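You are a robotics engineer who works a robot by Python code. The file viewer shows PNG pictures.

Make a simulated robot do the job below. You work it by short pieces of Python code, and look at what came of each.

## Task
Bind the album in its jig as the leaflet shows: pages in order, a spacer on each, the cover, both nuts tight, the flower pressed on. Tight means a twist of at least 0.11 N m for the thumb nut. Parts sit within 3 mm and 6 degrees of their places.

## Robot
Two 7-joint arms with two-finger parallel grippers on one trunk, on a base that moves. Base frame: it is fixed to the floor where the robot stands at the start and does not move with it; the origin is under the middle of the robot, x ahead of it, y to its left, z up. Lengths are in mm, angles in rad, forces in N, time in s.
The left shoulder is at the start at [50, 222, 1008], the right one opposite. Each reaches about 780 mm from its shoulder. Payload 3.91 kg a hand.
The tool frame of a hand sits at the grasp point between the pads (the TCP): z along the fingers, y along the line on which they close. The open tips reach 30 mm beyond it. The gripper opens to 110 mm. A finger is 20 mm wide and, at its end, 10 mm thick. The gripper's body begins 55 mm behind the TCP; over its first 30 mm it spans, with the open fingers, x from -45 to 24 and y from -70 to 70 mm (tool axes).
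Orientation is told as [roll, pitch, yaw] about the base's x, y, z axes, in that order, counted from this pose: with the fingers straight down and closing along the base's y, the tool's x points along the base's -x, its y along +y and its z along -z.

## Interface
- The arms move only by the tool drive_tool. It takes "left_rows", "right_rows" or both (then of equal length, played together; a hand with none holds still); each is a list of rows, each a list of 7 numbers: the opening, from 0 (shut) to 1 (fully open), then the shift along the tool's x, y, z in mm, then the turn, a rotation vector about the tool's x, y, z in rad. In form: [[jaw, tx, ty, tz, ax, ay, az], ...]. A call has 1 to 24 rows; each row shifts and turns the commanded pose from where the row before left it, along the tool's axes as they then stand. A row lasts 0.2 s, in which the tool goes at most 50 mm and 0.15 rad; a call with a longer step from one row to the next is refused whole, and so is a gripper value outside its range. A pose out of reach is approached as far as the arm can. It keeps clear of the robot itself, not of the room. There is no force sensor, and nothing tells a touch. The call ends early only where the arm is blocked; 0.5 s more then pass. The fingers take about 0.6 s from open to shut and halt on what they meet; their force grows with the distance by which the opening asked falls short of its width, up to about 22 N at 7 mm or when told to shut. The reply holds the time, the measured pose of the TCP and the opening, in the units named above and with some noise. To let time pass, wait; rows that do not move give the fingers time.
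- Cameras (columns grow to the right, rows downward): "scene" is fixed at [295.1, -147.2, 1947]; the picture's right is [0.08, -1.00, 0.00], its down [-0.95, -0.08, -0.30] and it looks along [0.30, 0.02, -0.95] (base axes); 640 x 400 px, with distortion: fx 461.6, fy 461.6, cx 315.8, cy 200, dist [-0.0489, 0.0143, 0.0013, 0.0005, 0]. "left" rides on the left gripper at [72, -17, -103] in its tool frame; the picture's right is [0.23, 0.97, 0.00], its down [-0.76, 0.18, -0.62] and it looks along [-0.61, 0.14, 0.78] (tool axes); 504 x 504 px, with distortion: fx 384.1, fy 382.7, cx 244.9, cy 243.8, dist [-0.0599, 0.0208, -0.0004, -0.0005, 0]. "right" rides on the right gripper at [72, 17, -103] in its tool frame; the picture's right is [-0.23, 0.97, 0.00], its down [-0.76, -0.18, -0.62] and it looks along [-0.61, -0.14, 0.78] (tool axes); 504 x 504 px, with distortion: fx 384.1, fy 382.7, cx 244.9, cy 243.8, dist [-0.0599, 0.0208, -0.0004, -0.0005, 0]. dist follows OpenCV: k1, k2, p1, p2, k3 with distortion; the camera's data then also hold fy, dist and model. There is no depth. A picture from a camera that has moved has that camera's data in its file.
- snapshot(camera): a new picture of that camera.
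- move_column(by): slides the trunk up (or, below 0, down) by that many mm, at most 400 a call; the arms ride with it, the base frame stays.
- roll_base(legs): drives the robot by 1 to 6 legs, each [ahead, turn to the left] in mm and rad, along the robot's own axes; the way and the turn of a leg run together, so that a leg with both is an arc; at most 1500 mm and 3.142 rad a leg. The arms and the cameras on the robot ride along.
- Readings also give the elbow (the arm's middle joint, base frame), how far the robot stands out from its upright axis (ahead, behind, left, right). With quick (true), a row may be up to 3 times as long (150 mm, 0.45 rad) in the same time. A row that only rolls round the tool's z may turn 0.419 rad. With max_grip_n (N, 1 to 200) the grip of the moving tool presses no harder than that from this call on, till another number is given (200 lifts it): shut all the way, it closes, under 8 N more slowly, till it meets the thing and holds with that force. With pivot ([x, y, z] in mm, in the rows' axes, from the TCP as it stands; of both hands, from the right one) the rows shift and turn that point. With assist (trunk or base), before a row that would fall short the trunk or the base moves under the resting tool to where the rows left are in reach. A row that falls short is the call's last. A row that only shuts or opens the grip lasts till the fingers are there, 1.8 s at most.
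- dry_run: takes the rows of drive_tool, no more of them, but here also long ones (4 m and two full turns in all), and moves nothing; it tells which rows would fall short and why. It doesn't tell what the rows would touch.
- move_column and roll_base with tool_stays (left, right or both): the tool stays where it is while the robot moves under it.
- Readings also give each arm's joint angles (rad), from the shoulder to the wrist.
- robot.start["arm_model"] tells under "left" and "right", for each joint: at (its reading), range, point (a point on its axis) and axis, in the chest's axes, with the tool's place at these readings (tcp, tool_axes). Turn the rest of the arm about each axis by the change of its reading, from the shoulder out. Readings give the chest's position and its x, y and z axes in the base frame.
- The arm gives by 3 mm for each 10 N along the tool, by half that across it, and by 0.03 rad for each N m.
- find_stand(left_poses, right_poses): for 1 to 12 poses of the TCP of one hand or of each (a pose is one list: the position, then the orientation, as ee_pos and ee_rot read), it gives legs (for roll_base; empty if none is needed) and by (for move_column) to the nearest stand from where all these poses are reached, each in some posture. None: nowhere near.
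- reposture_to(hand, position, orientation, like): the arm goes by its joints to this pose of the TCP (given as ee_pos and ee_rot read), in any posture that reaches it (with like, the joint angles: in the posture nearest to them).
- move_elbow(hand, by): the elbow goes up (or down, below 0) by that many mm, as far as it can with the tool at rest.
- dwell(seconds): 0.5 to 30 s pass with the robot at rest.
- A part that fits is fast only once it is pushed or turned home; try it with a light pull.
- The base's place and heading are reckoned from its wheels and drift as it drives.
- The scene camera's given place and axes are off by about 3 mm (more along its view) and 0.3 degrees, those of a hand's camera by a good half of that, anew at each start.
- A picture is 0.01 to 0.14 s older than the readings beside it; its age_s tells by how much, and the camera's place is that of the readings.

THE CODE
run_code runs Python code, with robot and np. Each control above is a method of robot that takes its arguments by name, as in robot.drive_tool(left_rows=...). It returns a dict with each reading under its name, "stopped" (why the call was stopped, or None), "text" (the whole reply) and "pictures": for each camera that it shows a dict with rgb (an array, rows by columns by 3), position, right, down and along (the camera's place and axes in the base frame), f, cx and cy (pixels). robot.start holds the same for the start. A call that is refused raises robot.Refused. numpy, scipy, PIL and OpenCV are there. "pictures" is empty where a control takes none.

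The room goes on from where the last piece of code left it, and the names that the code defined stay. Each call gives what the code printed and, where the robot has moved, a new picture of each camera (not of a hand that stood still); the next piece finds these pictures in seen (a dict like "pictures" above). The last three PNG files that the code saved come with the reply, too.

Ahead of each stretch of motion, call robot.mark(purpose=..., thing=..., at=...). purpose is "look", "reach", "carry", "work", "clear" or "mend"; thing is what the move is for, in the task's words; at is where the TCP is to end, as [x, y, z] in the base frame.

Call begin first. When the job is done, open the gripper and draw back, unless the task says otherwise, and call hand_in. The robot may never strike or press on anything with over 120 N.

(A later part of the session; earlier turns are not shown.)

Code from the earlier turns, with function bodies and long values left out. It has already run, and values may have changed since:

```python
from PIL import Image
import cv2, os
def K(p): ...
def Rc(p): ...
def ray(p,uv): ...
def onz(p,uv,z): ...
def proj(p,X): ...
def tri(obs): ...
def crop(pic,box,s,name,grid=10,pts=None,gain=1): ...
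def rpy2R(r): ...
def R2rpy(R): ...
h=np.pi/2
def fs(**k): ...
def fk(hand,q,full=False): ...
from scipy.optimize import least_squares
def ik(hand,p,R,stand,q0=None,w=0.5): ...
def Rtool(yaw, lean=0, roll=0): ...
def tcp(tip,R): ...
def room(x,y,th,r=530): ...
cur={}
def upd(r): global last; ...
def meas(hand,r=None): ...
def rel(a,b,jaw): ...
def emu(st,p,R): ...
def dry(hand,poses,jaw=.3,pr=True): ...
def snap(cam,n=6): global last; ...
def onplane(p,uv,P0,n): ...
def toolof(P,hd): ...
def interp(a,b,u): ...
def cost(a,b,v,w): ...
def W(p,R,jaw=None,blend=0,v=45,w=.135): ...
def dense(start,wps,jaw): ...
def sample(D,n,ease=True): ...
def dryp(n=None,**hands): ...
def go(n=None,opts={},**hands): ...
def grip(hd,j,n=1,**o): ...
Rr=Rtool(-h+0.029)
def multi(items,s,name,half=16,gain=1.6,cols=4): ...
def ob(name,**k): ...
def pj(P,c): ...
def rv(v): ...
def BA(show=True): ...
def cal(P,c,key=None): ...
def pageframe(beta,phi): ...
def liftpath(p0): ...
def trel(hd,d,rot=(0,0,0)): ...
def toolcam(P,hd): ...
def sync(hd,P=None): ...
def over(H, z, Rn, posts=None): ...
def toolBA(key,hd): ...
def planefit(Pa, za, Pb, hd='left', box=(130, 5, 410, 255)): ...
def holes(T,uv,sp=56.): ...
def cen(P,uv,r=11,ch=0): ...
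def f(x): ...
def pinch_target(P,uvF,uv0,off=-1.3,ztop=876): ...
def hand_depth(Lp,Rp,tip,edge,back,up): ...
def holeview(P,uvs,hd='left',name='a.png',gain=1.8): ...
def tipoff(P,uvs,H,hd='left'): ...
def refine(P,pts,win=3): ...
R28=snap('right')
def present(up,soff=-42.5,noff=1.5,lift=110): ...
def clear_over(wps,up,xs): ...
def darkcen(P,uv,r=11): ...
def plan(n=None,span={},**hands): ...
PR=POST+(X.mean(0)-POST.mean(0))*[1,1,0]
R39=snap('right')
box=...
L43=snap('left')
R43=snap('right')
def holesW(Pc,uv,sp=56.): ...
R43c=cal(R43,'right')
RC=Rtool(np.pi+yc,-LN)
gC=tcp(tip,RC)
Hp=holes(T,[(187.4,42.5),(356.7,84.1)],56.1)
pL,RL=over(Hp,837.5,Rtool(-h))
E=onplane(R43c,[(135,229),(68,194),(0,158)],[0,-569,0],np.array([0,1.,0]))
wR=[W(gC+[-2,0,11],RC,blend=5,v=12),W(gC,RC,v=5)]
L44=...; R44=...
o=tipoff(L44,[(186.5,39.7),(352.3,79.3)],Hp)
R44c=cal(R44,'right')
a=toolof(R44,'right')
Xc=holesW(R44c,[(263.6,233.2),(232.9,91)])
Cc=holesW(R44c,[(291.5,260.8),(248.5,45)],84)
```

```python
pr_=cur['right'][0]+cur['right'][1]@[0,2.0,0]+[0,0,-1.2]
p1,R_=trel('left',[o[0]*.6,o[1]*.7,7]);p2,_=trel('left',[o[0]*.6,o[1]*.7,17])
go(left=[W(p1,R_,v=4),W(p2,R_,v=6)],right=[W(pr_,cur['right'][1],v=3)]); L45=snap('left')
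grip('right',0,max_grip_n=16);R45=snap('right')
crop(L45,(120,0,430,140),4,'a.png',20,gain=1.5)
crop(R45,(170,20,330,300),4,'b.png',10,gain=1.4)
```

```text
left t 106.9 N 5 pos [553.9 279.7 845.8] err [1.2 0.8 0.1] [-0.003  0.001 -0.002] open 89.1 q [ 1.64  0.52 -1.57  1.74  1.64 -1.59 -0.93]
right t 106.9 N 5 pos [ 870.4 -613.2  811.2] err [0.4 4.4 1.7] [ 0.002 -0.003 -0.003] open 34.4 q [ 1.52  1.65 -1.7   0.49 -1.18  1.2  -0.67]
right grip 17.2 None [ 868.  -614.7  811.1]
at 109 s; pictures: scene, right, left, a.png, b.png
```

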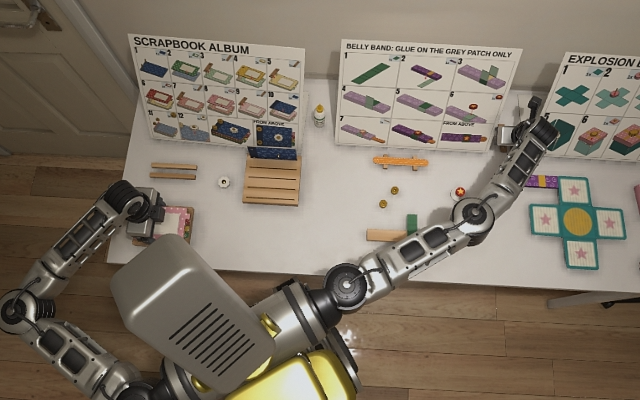

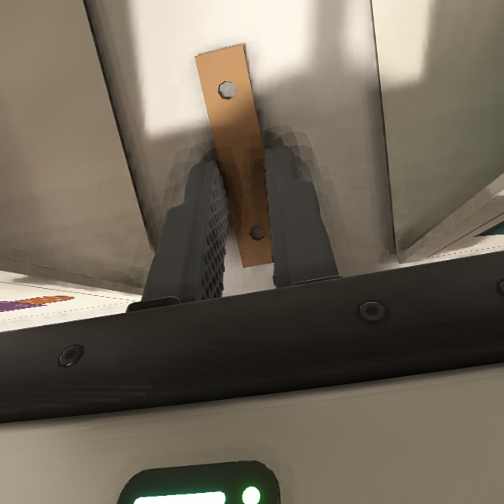

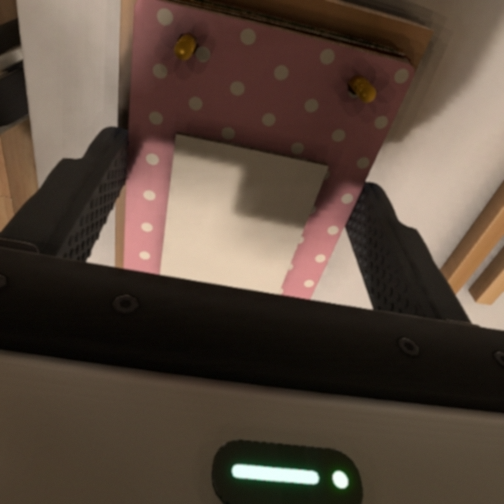

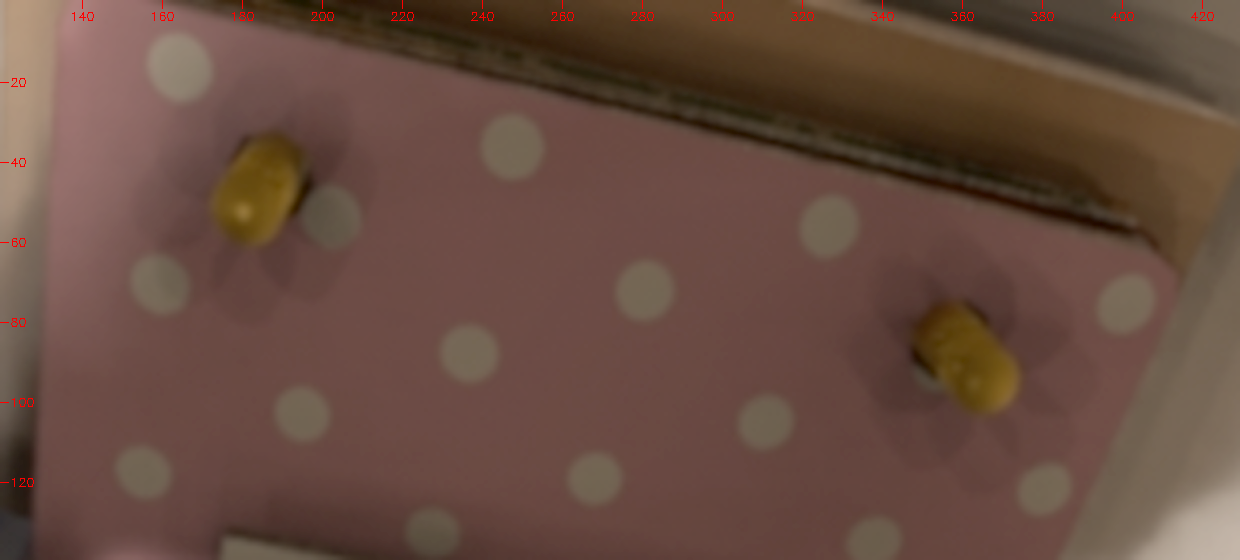

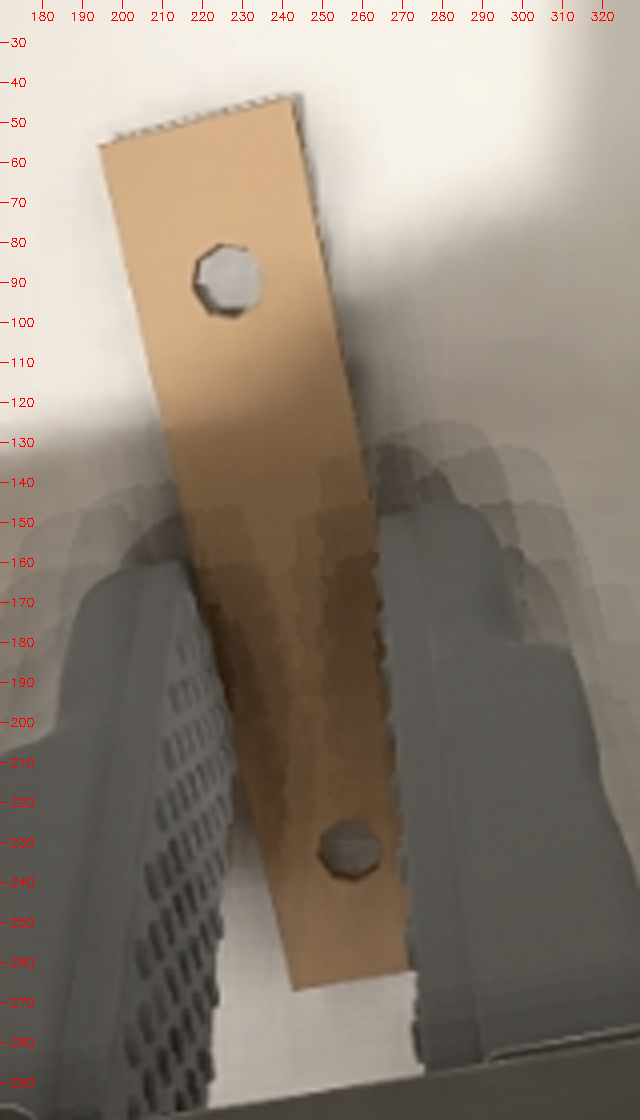

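```python
robot.mark(purpose='clear',thing='pink page',at=[440,495,905])
grip('left',1)
L46=snap('left');crop(L46,(100,0,450,300),3,'a.png',20,gain=1.4)
R45c=cal(R45,'right');a=toolof(R45,'right')
Xc=holesW(R45c,[(256.8,231.9),(226.6,89.3)]);Hc=(Xc-a[0])@a[1];print(Hc)
pR,RR=over(Hc,846,RC,PR);print(pR,R2rpy(RR))
p0=cur['right'][0]
wR=[W(p0+[-14,0,75],RC,blend=45,v=25),W([690,-260,930],RC,blend=130,v=49),W([640,70,935],RC,blend=80,v=49),W(pR+[0,0,28],RR,blend=22,v=49),W(pR,RR,v=16)]
wL=[W(cur['left'][0]+[0,0,50],cur['left'][1],blend=28,v=30),W([440,495,905],Rtool(-h))]
SPAN={'left':'early'}
rows,ends,N=plan(right=wR,left=wL)
for (q,j) in ends['right']:
    c=box@q[1].T+q[0]; g=838+(c[:,2]-780)*.535-c[:,0]; k=~((c[:,1]<-575)&(c[:,1]>-663))&(c[:,2]<1060); e=q[0]+q[1]@(Hc[1]+(Hc[1]-Hc[0])/4);print(q[0].round(0),round(g[k].min()),e.round(0),round(838+(e[2]-780)*.535-e[0]),end=' | ')
dryp(right=wR,left=wL)
```

```text
left grip 110.2 None [553.9 278.7 845.4]
[[-22.107  -0.113  23.642]
 [ 30.153   0.135  43.762]]
[536.473 323.84  876.124] [ 0.     0.36  -3.114]
[ 868. -618.  822.] 19 [ 925. -615.  791.] -81 | [ 863. -618.  846.] 37 [ 921. -615.  816.] -64 | [ 857. -613.  869.] 55 [ 914. -610.  839.] -45 | [ 840. -583.  889.] 25 [ 897. -580.  858.] -17 | [ 819. -539.  894.] 45 [ 877. -536.  864.] 6 | [ 799. -495.  900.] 69 [ 857. -493.  870.] 29 | [ 779. -451.  906.] 92 [ 836. -449.  875.] 53 | [ 759. -408.  911.] 115 [ 816. -405.  881.] 76 | [ 738. -364.  917.] 138 [ 796. -361.  886.] 99 | [ 720. -319.  922.] 159 [ 777. -317.  891.] 120 | [ 704. -273.  926.] 178 [ 761. -271.  895.] 138 | [ 690. -227.  929.] 193 [ 748. -224.  898.] 153 | [ 679. -180.  931.] 205 [ 737. -177.  900.] 166 | [ 671. -132.  932.] 214 [ 728. -129.  901.] 175 | [663. -84. 933.] 222 [721. -81. 902.] 182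 | [656. -36. 933.] 230 [714. -33. 903.] 190 | [648.  12. 934.] 238 [706.  15. 903.] 198 | [638.  59. 933.] 247 [696.  62. 902.] 208 | [624. 106. 930.] 260 [682. 108. 899.] 220 | [607. 151. 925.] 274 [665. 153. 895.] 235 | [589. 196. 920.] 290 [646. 198. 889.] 250 | [571. 240. 914.] 305 [628. 242. 884.] 265 | [552. 285. 909.] 321 [610. 287. 878.] 281 | [538. 321. 899.] 330 [595. 322. 869.] 290 | [536. 324. 884.] 323 [594. 325. 854.] 283 | [536. 324. 876.] 319 [594. 325. 846.] 279 | dry 26 every row is in reach
at 109 s; pictures: scene, left, a.png
```

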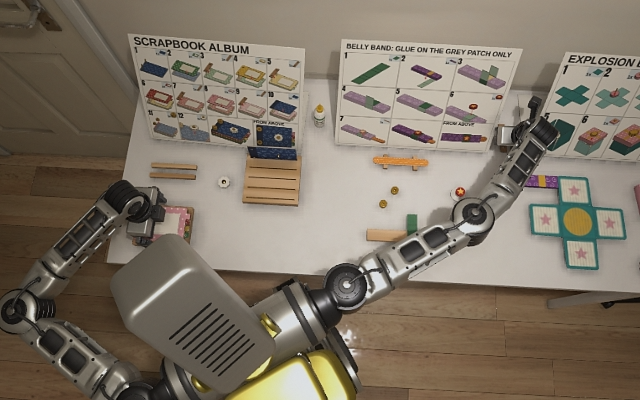

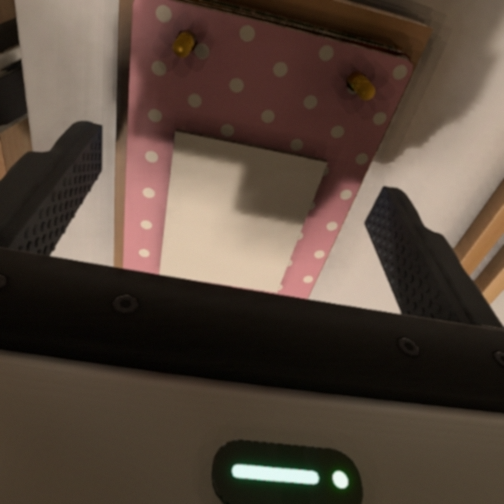

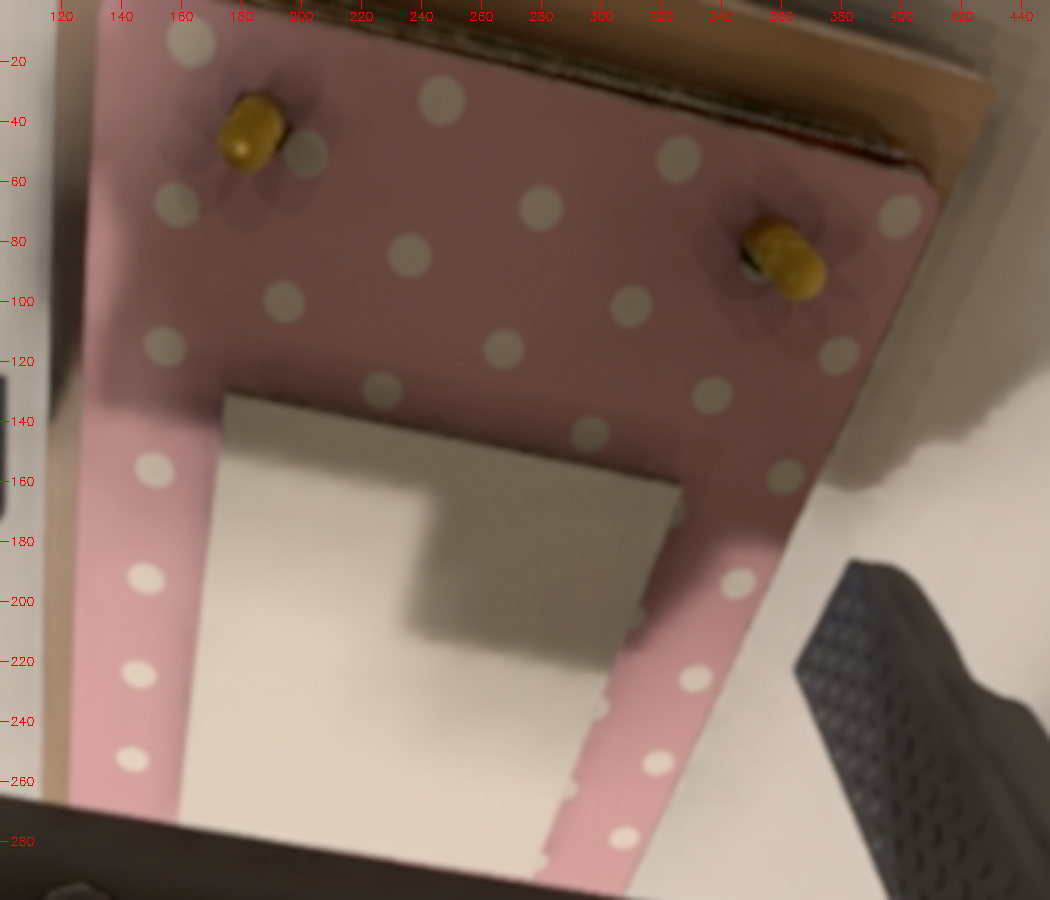

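```python
wR=[W(p0+[-5,0,24],RC,blend=14,v=20),W(p0+[-70,0,92],RC,blend=36,v=45),W([690,-260,930],RC,blend=130,v=49),W([640,70,935],RC,blend=80,v=49),W(pR+[0,0,28],RR,blend=22,v=49),W(pR,RR,v=16)]
rows,ends,N=plan(right=wR,left=wL);mg=1e9
for (p,R),j,t in dense(cur['right'],wR,0):
    c=np.r_[box,[Hc[1]+(Hc[1]-Hc[0])/4+[0,y,0] for y in(-9,9)]]@R.T+p; g=838+(c[:,2]-780)*.535-c[:,0]; k=~((c[:,1]<-580)&(c[:,1]>-660))&(c[:,2]<1060); 
    if t>1: mg=min(mg,g[k].min())
print(mg)
robot.mark(purpose='carry',thing='spacer',at=list(pR))
if mg>15 and dryp(right=wR,left=wL):
    go(right=wR,left=wL);R47=snap('right');print(toolof(R47,'right')[0]-pR)
    crop(R47,(170,20,330,300),4,'b.png',10,gain=1.4,pts=proj(cal(R47,'right'),PR))
SPAN={}
```

```text
25.304668274765277
dry 26 every row is in reach
right t 115.8 N 26 pos [539.5 326.2 876.5] err [3.  2.4 0.4] [-0.     0.001 -0.   ] open 17.2 q [ 1.78 -0.34 -1.67  1.05 -1.65  1.66  1.94]
left t 115.8 N 26 pos [442.5 492.9 905.9] err [ 2.5 -2.1  0.9] [-0.    -0.004 -0.005] open 110.2 q [ 1.75  1.04 -1.52  1.61  1.67 -1.76 -1.59]
[ 2.601  1.477 -0.03 ]
at 116 s; pictures: scene, right, left, b.png
```

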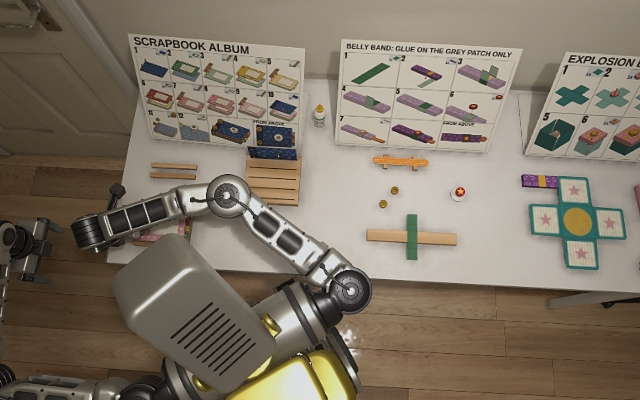

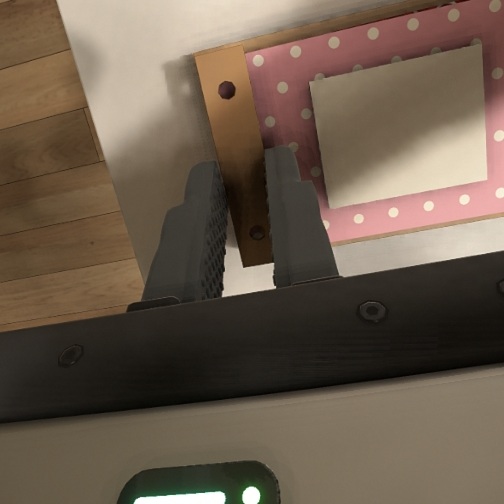

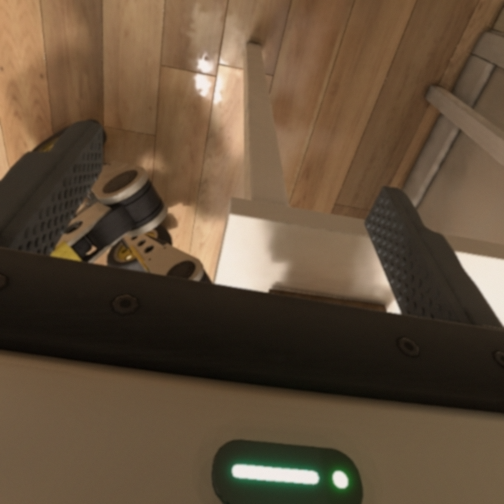

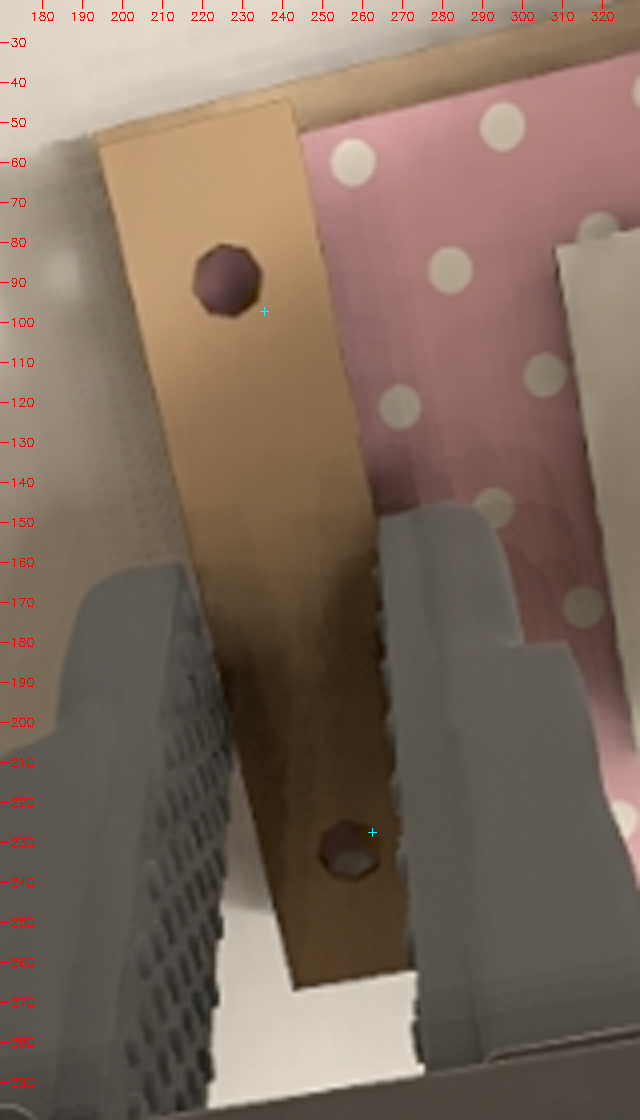

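```python
cur['right']=interp(cur['right'],toolof(R47,'right'),.85)
pR,RR=over(Hc,838,RC,PR);print(pR-cur['right'][0])
go(right=[W(pR,RR,v=5)]);R48=snap('right');print(toolof(R48,'right')[0]-pR)
print(proj(cal(R48,'right'),PR))
multi([(R48,u_) for u_ in [(256.8,231.9),(226.4,89.5)]],16,'a.png',half=18,gain=2.2,cols=2)
```

```text
[-2.211 -1.255 -7.975]
right t 116.6 N 2 pos [537.3 325.5 867.1] err [ 0.8  1.7 -1. ] [-0.001  0.004 -0.001] open 17.2 q [ 1.76 -0.34 -1.68  1.07 -1.66  1.64  1.95]
[0.271 1.417 0.083]
[[260.868 227.564]
 [232.177  90.055]]
at 117 s; pictures: scene, right, a.png
```

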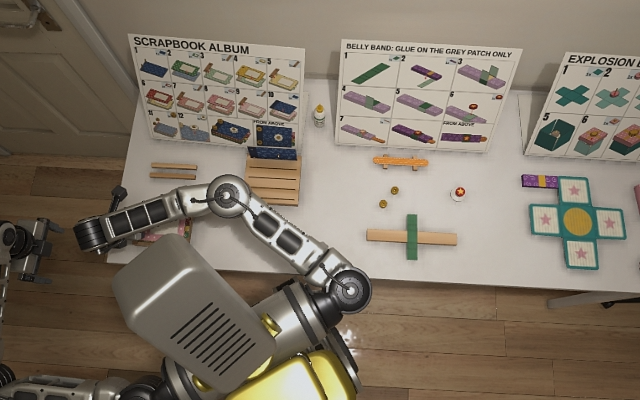

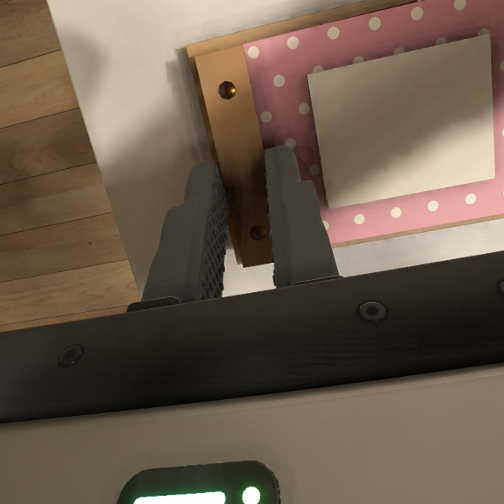

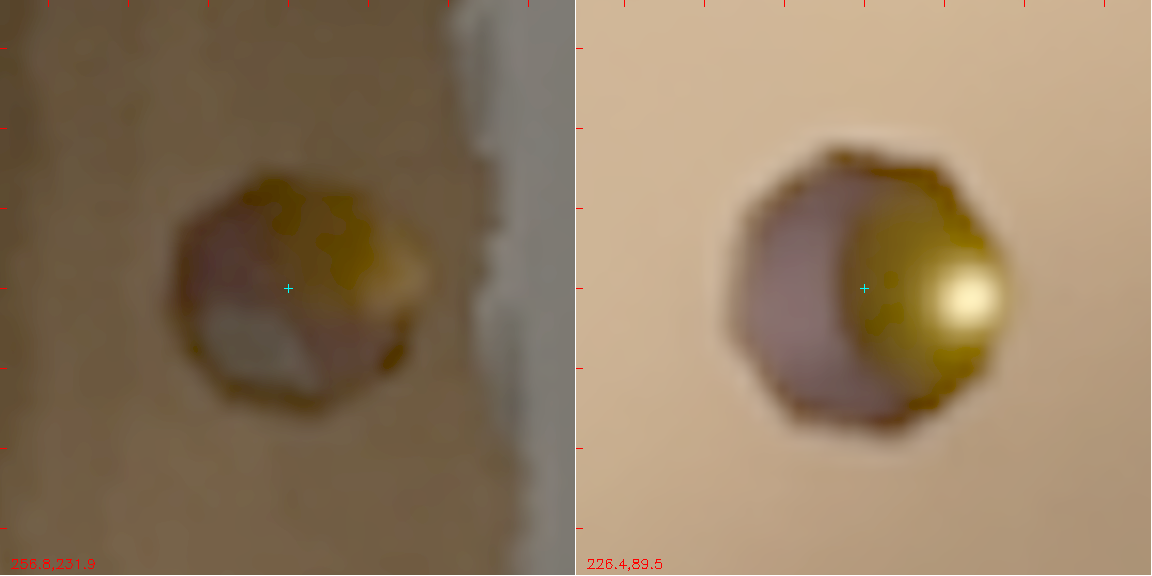

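```python
R48c=cal(R48,'right');a=toolof(R48,'right');X=onz(R48c,[(261.5,228),(231.7,89.2)],831.5);o=(X-(Hc@a[1].T+a[0]));print(o)
o=o.mean(0);p0,R_=cur['right']
go(right=[W(p0+[o[0],o[1],-2],R_,v=2.5),W(p0+[o[0],o[1],-9.5],R_,v=7.5)]);R49=snap('right')
multi([(R49,u_) for u_ in [(256.8,231.9),(226.4,89.5)]],16,'a.png',half=18,gain=2.2,cols=2)
```

```text
[[-0.58  -1.583 -6.824]
 [ 0.193 -1.254 -6.267]]
right t 117.4 N 2 pos [535.1 324.5 857.2] err [-1.2  2.1 -1.4] [ 0.001 -0.004  0.002] open 17.2 q [ 1.75 -0.33 -1.7   1.09 -1.67  1.63  1.97]
at 117 s; pictures: scene, right, a.png
```

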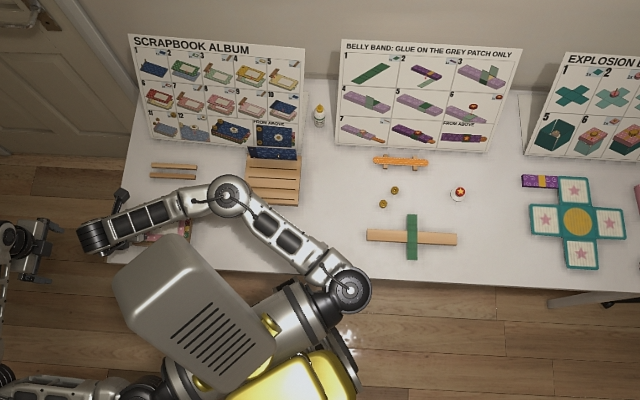

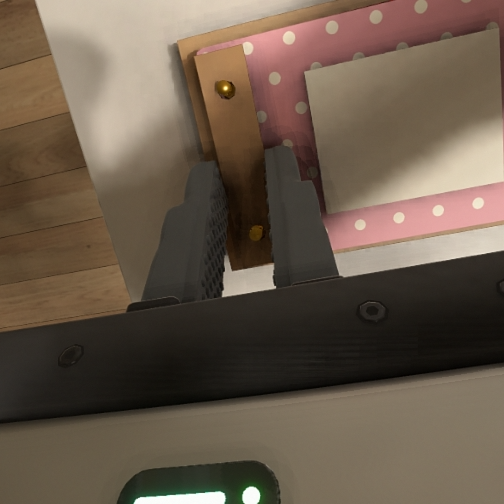

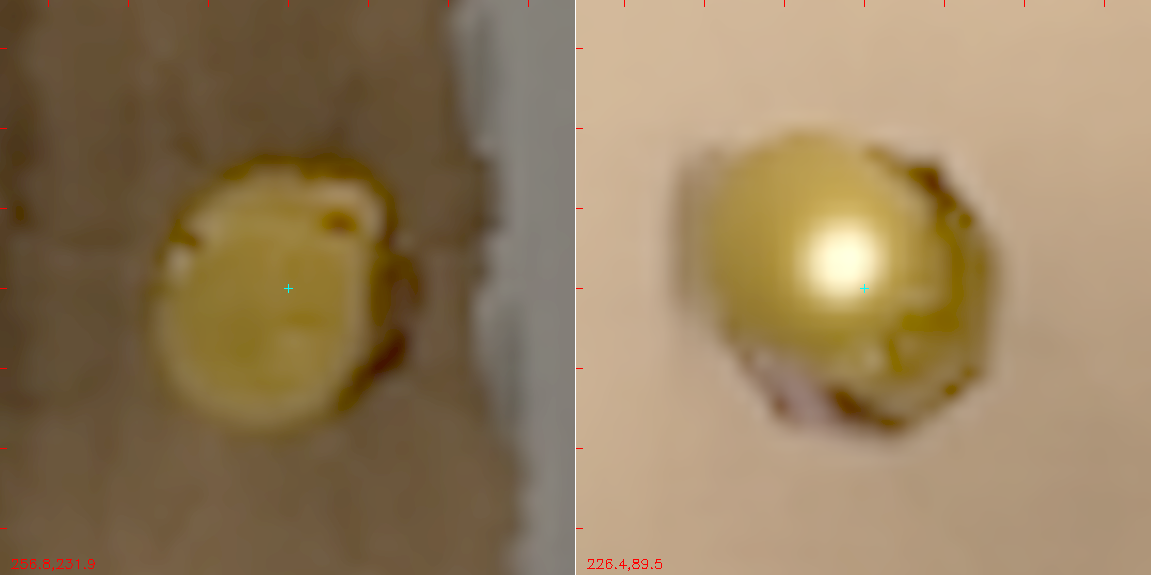

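```python
p0,R_=cur['right']
go(right=[W(p0+[.2,0,-5.3],R_,v=6)])
robot.mark(purpose='clear',thing='spacer',at=list(p0+[0,0,40]))
grip('right',.27,max_grip_n=200)
R50=snap('right');crop(R50,(150,0,504,300),3,'a.png',20,gain=1.3)
robot.mark(purpose='reach',thing='cover',at=[761.5,-27,881])
wR=[W(cur['right'][0]+[0,0,45],cur['right'][1],blend=25,v=35),W([700,130,945],Rtool(-1.9,-.05),jaw=.15,blend=70),W([761.5,-27,942],Rr,blend=18),W([761.5,-27,920],Rr,v=15)]
rows,ends,N=plan(right=wR);print([(q[0].round(0).tolist(),j) for q,j in ends['right']]);dryp(right=wR)
```

```text
right t 117.8 N 1 pos [534.7 323.5 857.4] err [-1.8  1.1  4.1] [ 0.004 -0.008  0.001] open 17.2 q [ 1.74 -0.33 -1.7   1.09 -1.68  1.63  1.97]
right grip 29.2 None [535.9 324.5 853.7]
[([536.0, 322.0, 871.0], 0.27), ([546.0, 311.0, 900.0], 0.27), ([563.0, 291.0, 906.0], 0.15), ([581.0, 270.0, 911.0], 0.15), ([599.0, 249.0, 916.0], 0.15), ([616.0, 228.0, 921.0], 0.15), ([634.0, 208.0, 926.0], 0.15), ([652.0, 187.0, 931.0], 0.15), ([670.0, 165.0, 936.0], 0.15), ([688.0, 138.0, 940.0], 0.15), ([708.0, 105.0, 943.0], 0.15), ([726.0, 64.0, 944.0], 0.15), ([742.0, 22.0, 943.0], 0.15), ([759.0, -20.0, 941.0], 0.15), ([762.0, -27.0, 927.0], 0.15), ([762.0, -27.0, 920.0], 0.15)]
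dry 16 every row is in reach
at 119 s; pictures: scene, right, a.png
```

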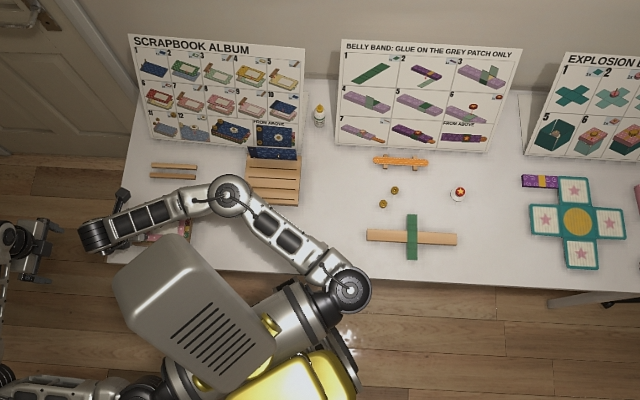

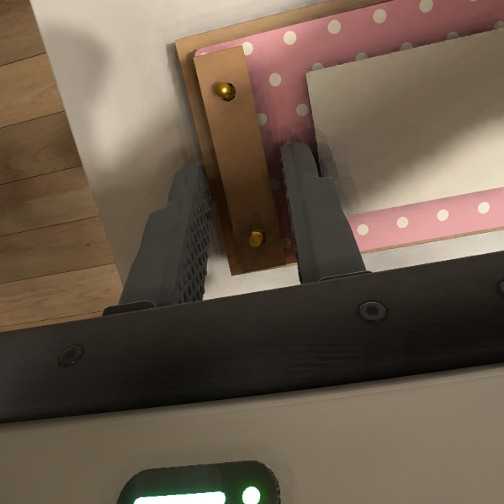

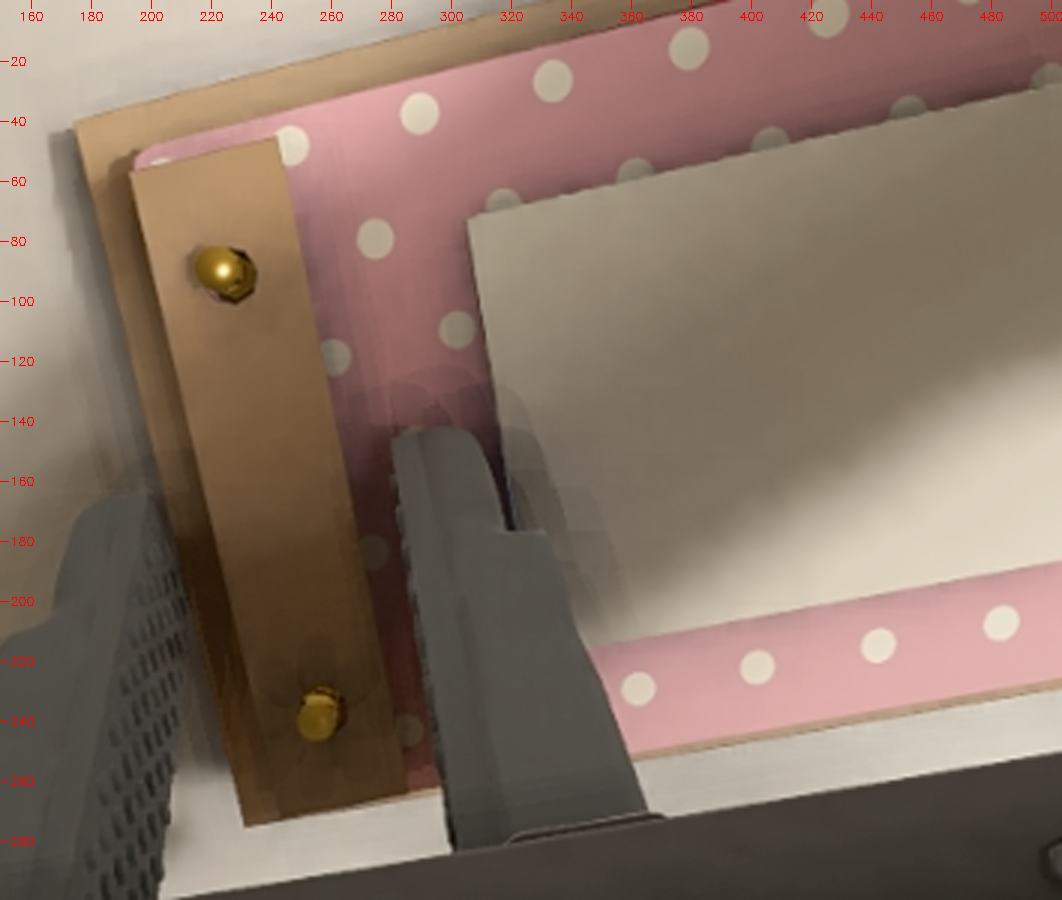

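```python
R50c=cal(R50,'right');print(toolof(R50,'right')[0])
multi([(R50,u_) for u_ in [(193,57),(242,45),(286,264),(231,275),(224,90),(256,238)]],12,'a.png',half=16,gain=2,cols=3)
def pnp(Pc,M,uv,x0):
    s=least_squares(lambda x:(proj(Pc,np.array(M)@rv(x[3:]).T+x[:3])-np.array(uv)).ravel(),x0);return s.x,np.abs(s.fun).max()
print(pnp(R50c,[[42,9,0],[42,-9,0],[-42,-9,0],[-42,9,0]],[(193,57),(242,45),(286,264),(231,275)],[552,324,822,0,0,0]))
print(holesW(R50c,[(193,57),(231,275)],84),holesW(R50c,[(242,45),(286,264)],84))
print('tips',holesW(R50c,[(222.5,89.3),(255,239.5)],56))
# pink dots: lattice from the in-hand picture
T=toolcam(L43,'left');D=onz(T,[cen(L43,u_,12,1) for u_ in [(164.3,16.5),(247.5,36),(326.5,56),(401,75.5),(159.5,70.5),(380,121.5),(152,159.5),(149,195),(146,227),(144,255)]],Hp[0,2]);print(D[:,:2]-Hp.mean(0)[:2])
print(onz(R50c,[cen(R50,u_,10,1) for u_ in [(289.3,37.3),(333.8,26.5),(379.3,15.7),(362.3,229),(402,222),(442.3,214.5),(483.3,207.3)]],819))
```

```text
[537.177 324.075 854.62 ]
(array([559.   , 324.183, 840.235,   0.05 ,   0.535,   0.047]), np.float64(1.127373644740203))
[[593.129 334.3   828.966]
 [509.182 337.293 828.966]] [[593.814 316.699 827.132]
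 [509.851 314.216 827.132]]
tips [[580.18  325.669 833.181]
 [524.198 324.25  833.181]]
[[  5.581 -35.952]
 [  5.777 -10.327]
 [  5.996  15.395]
 [  6.23   41.231]
 [-10.351 -36.002]
 [-11.047  48.313]
 [-42.525 -35.27 ]
 [-58.5   -35.21 ]
 [-74.502 -35.046]
 [-90.548 -34.899]]
[[594.499 299.677 819.   ]
 [594.923 283.469 819.   ]
 [595.452 267.311 819.   ]
 [517.157 280.934 819.   ]
 [517.645 264.73  819.   ]
 [518.149 248.526 819.   ]
 [518.669 232.291 819.   ]]
at 119 s; pictures: a.png
```

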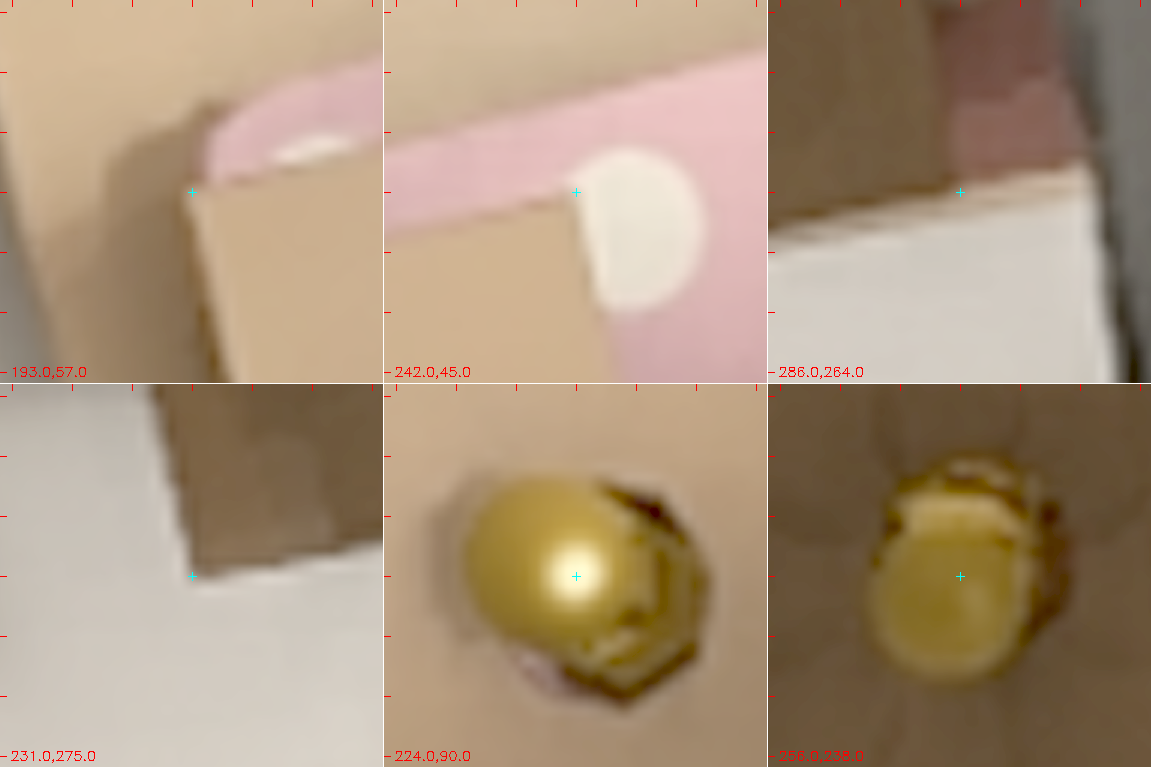

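```python
R51=snap('right',10)
def stretch(P,box,s,name,lo,hi,pts=None):
    im=np.clip((P['rgb'].astype(float)-lo)/(hi-lo),0,1)*255; crop(im.astype(np.uint8),box,s,name,10,pts)
mod=lambda z:[[552+x,324.6+y+x*.023,z] for x,y in [(42,9),(42,-9),(-42,-9),(-42,9),(28,0),(-28,0)]]
stretch(R51,(205,190,305,285),11,'a.png',15,130,pts=proj(R50c,mod(823.2)))
stretch(R51,(165,25,275,125),10,'b.png',40,230,pts=proj(R50c,mod(823.2)))
stretch(R49,(205,190,305,285),11,'c.png',15,130)
```

```text
at 119 s; pictures: a.png, b.png, c.png
```

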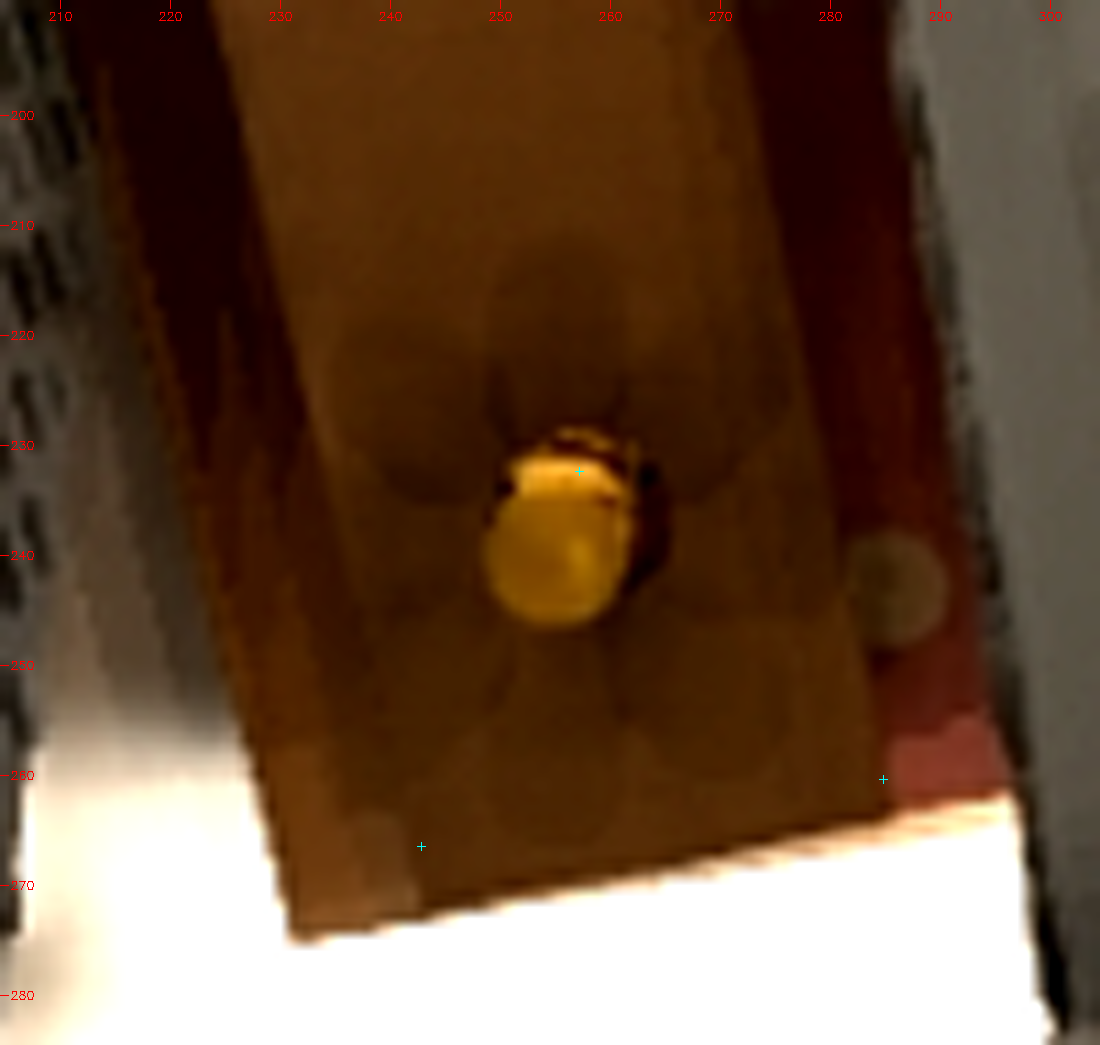

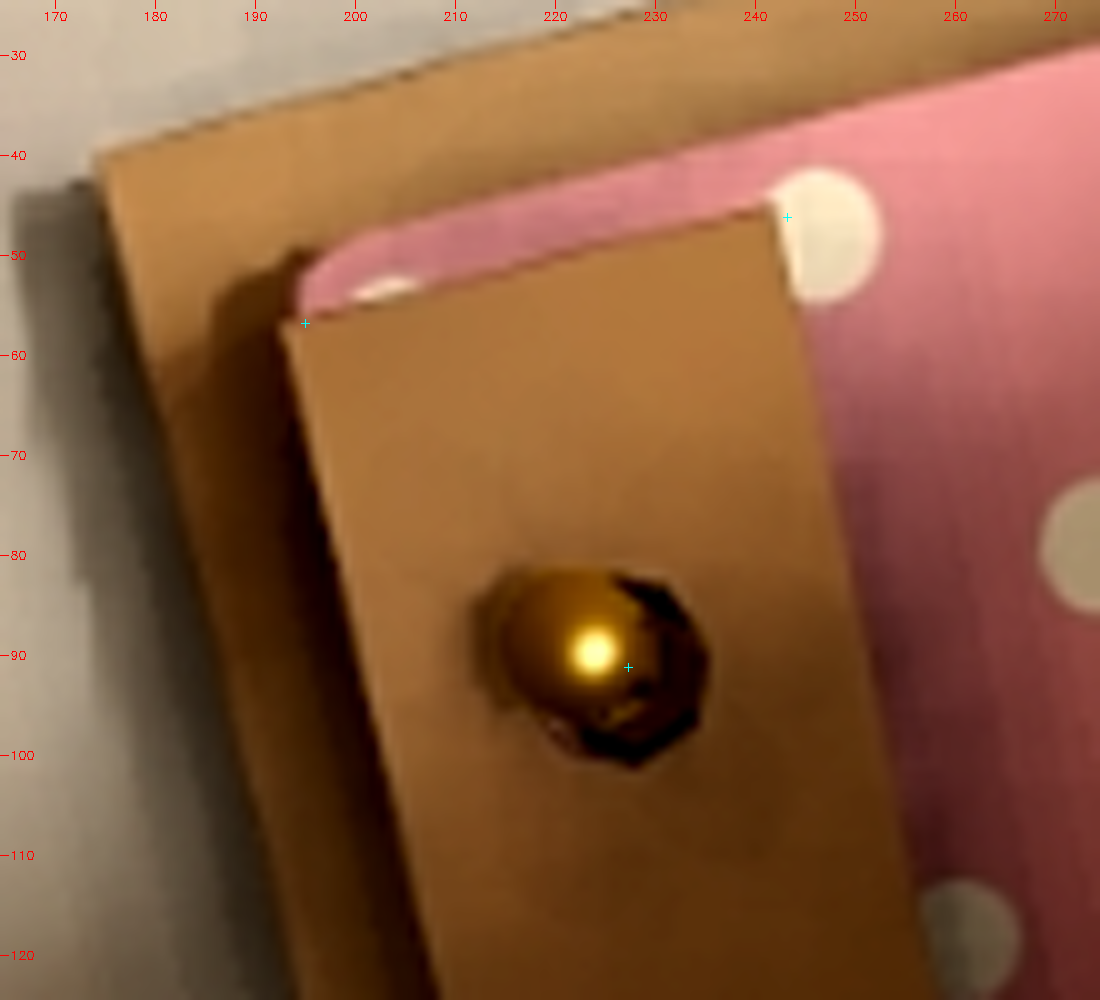

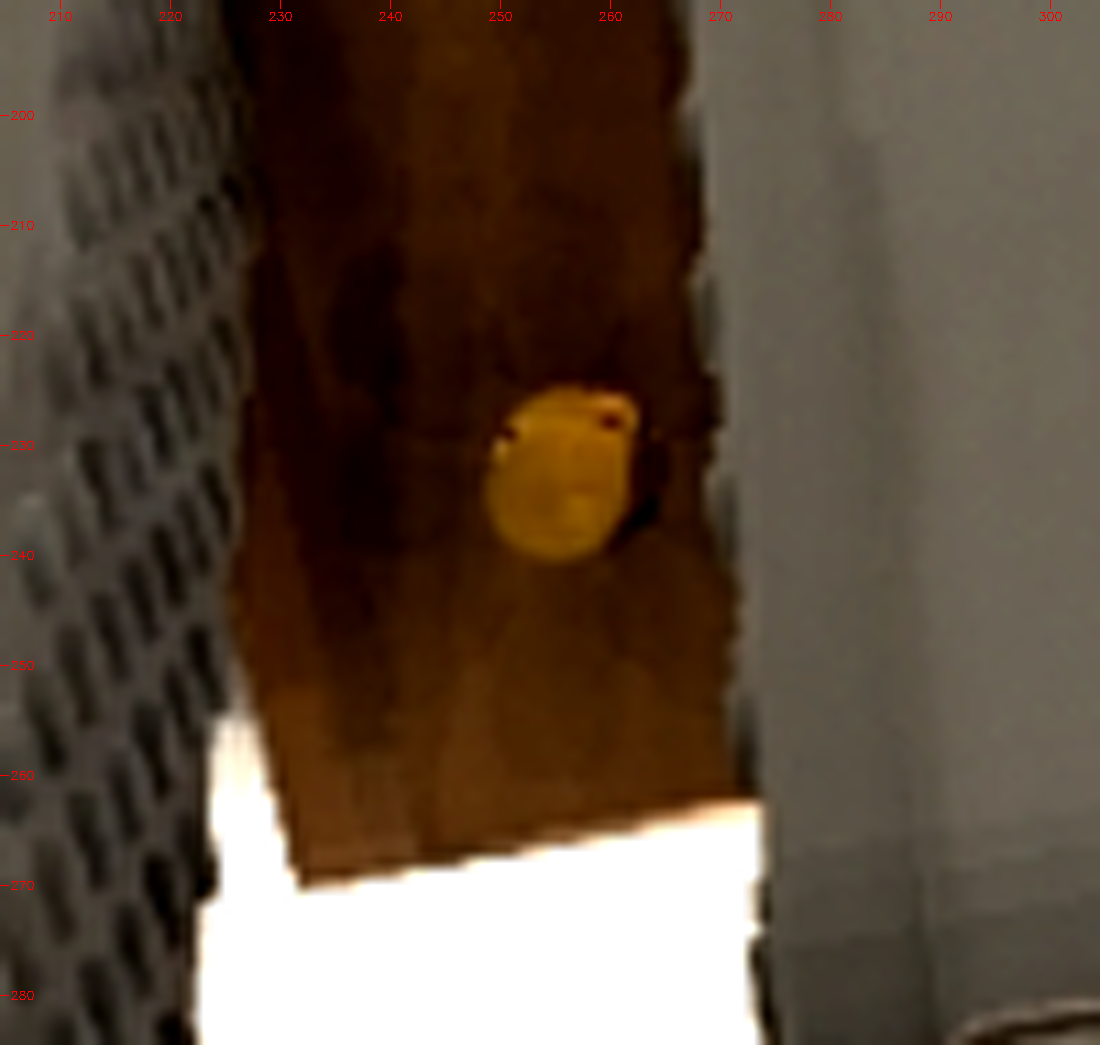

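```python
uvC=[(193,56.7),(241.5,45.5),(285.5,263.7),(242.5,271)]
M=np.array([[42,9,0],[42,-9,0],[-42,-9,0],[-42,9,0.]])
s=least_squares(lambda x:(proj(R50c,M@rv([0,0,x[3]]).T+x[:3])-np.array(uvC)).ravel(),[552,324,825,0]);print(s.x,s.fun.round(1))
Hh=np.array([[-28,0,0],[28,0,0]])@rv([0,0,s.x[3]]).T+s.x[:3];print('holes',Hh,proj(R50c,Hh))
for z in (831,832,833): print(z,onz(R50c,[(254.8,240),(222.3,88.8)],z).ravel())
print('radius',7.5/384*np.dot(Hh[1]+[0,0,6]-R50c['position'],R50c['along']))
a=toolof(R50,'right');print('low corner',a[0]+a[1]@[-9.6,0,30])
stretch(R39,(300,140,350,200),18,'a.png',20,200)
stretch(R28,(150,175,200,235),18,'b.png',20,220)
```

```text
[551.66  324.64  826.891   0.027] [-0.2  0.6  0.3 -0.6 -0.3  0.   0.1 -0.1]
holes [[523.67  323.888 826.891]
 [579.65  325.392 826.891]] [[256.992 235.79 ]
 [225.895  91.759]]
831 [523.328 324.611 831.    580.543 325.973 831.   ]
832 [523.641 324.497 832.    580.457 325.85  832.   ]
833 [523.953 324.384 833.    580.37  325.726 833.   ]
radius 2.589271461155052
low corner [538.619 324.197 823.155]
at 119 s; pictures: a.png, b.png
```

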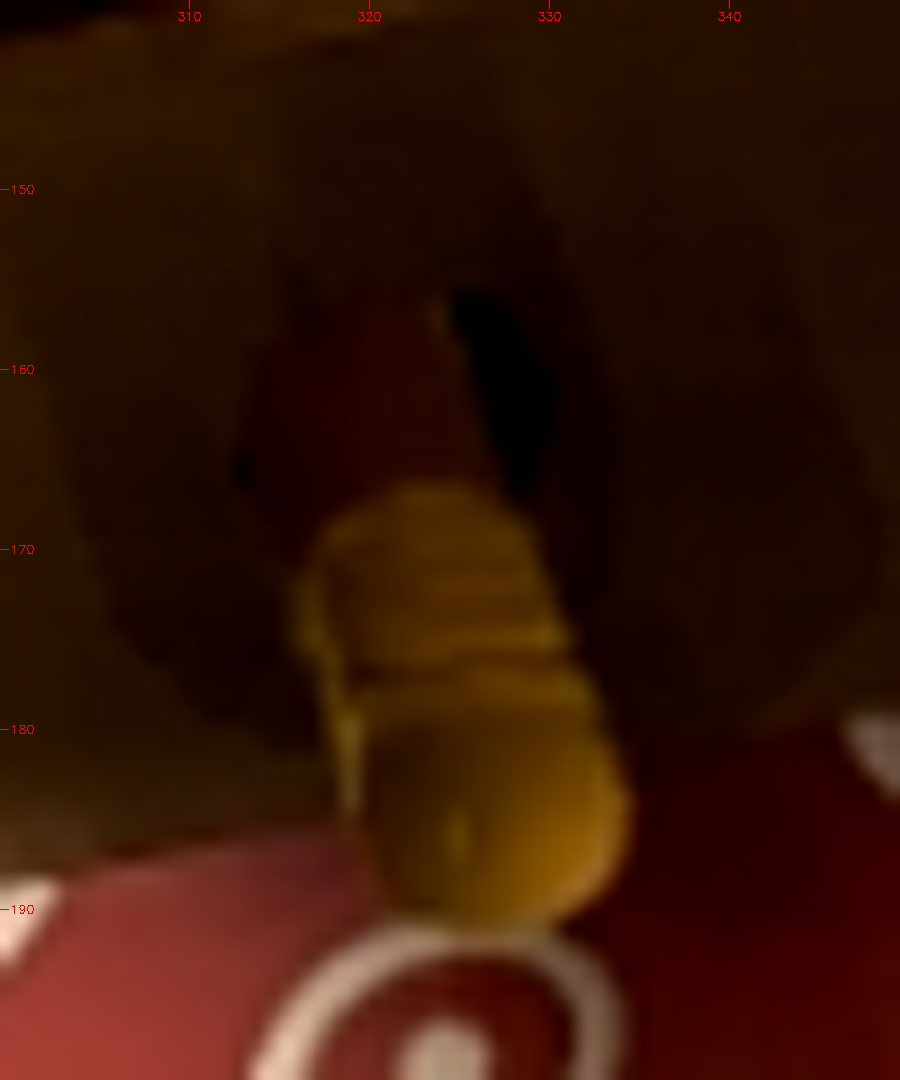

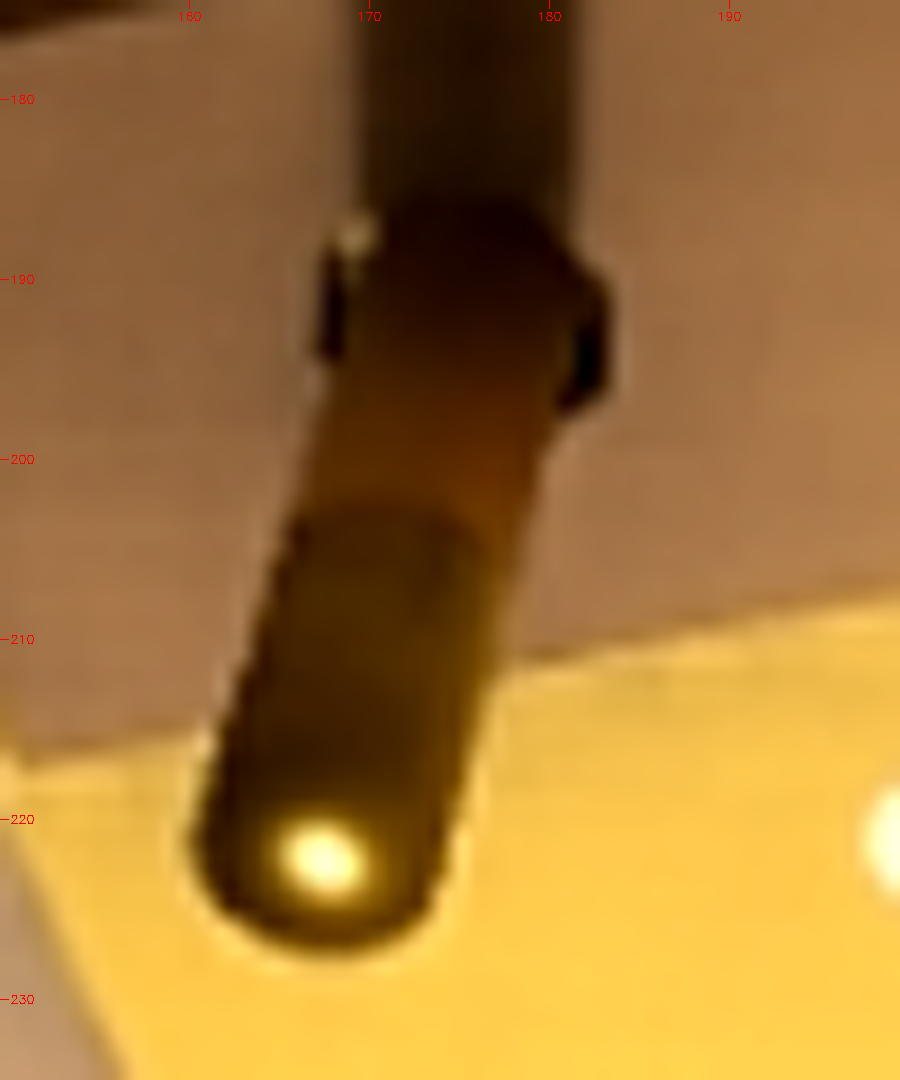

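```python
a=interp(toolof(R50,'right'),meas('right'),.3)
robot.mark(purpose='mend',thing='spacer',at=list(a[0]+[.6,.8,-2.8]))
p0,R_=cur['right']
go(right=[W(p0+[0,.8,.6],R_,v=3)])
grip('right',0,max_grip_n=10)
R52=snap('right')
go(right=[W(p0+[.7,.8,-.8],R_,v=1.6),W(p0+[.7,.8,-2.4],R_,v=1.6)])
R53=snap('right')
for P in (R52,R53): print(toolof(P,'right')[0])
Image.fromarray(np.hstack([cv2.resize(P['rgb'][20:290,170:320],None,fx=4,fy=4,interpolation=cv2.INTER_CUBIC) for P in (R52,R53)])).save('a.png')
```

```text
right t 119.0 N 1 pos [537.2 324.8 854.3] err [0.7 1.6 0.4] [0.001 0.003 0.   ] open 29.2 q [ 1.74 -0.33 -1.7   1.08 -1.68  1.62  1.97]
right grip 17.4 None [536.8 324.7 854.1]
right t 120.7 N 2 pos [536.7 324.7 854. ] err [-0.5  1.5  3.1] [ 0.004 -0.005  0.001] open 17.4 q [ 1.74 -0.34 -1.7   1.09 -1.68  1.62  1.97]
[535.956 324.264 854.464]
[535.882 324.237 854.355]
at 121 s; pictures: scene, right, a.png
```

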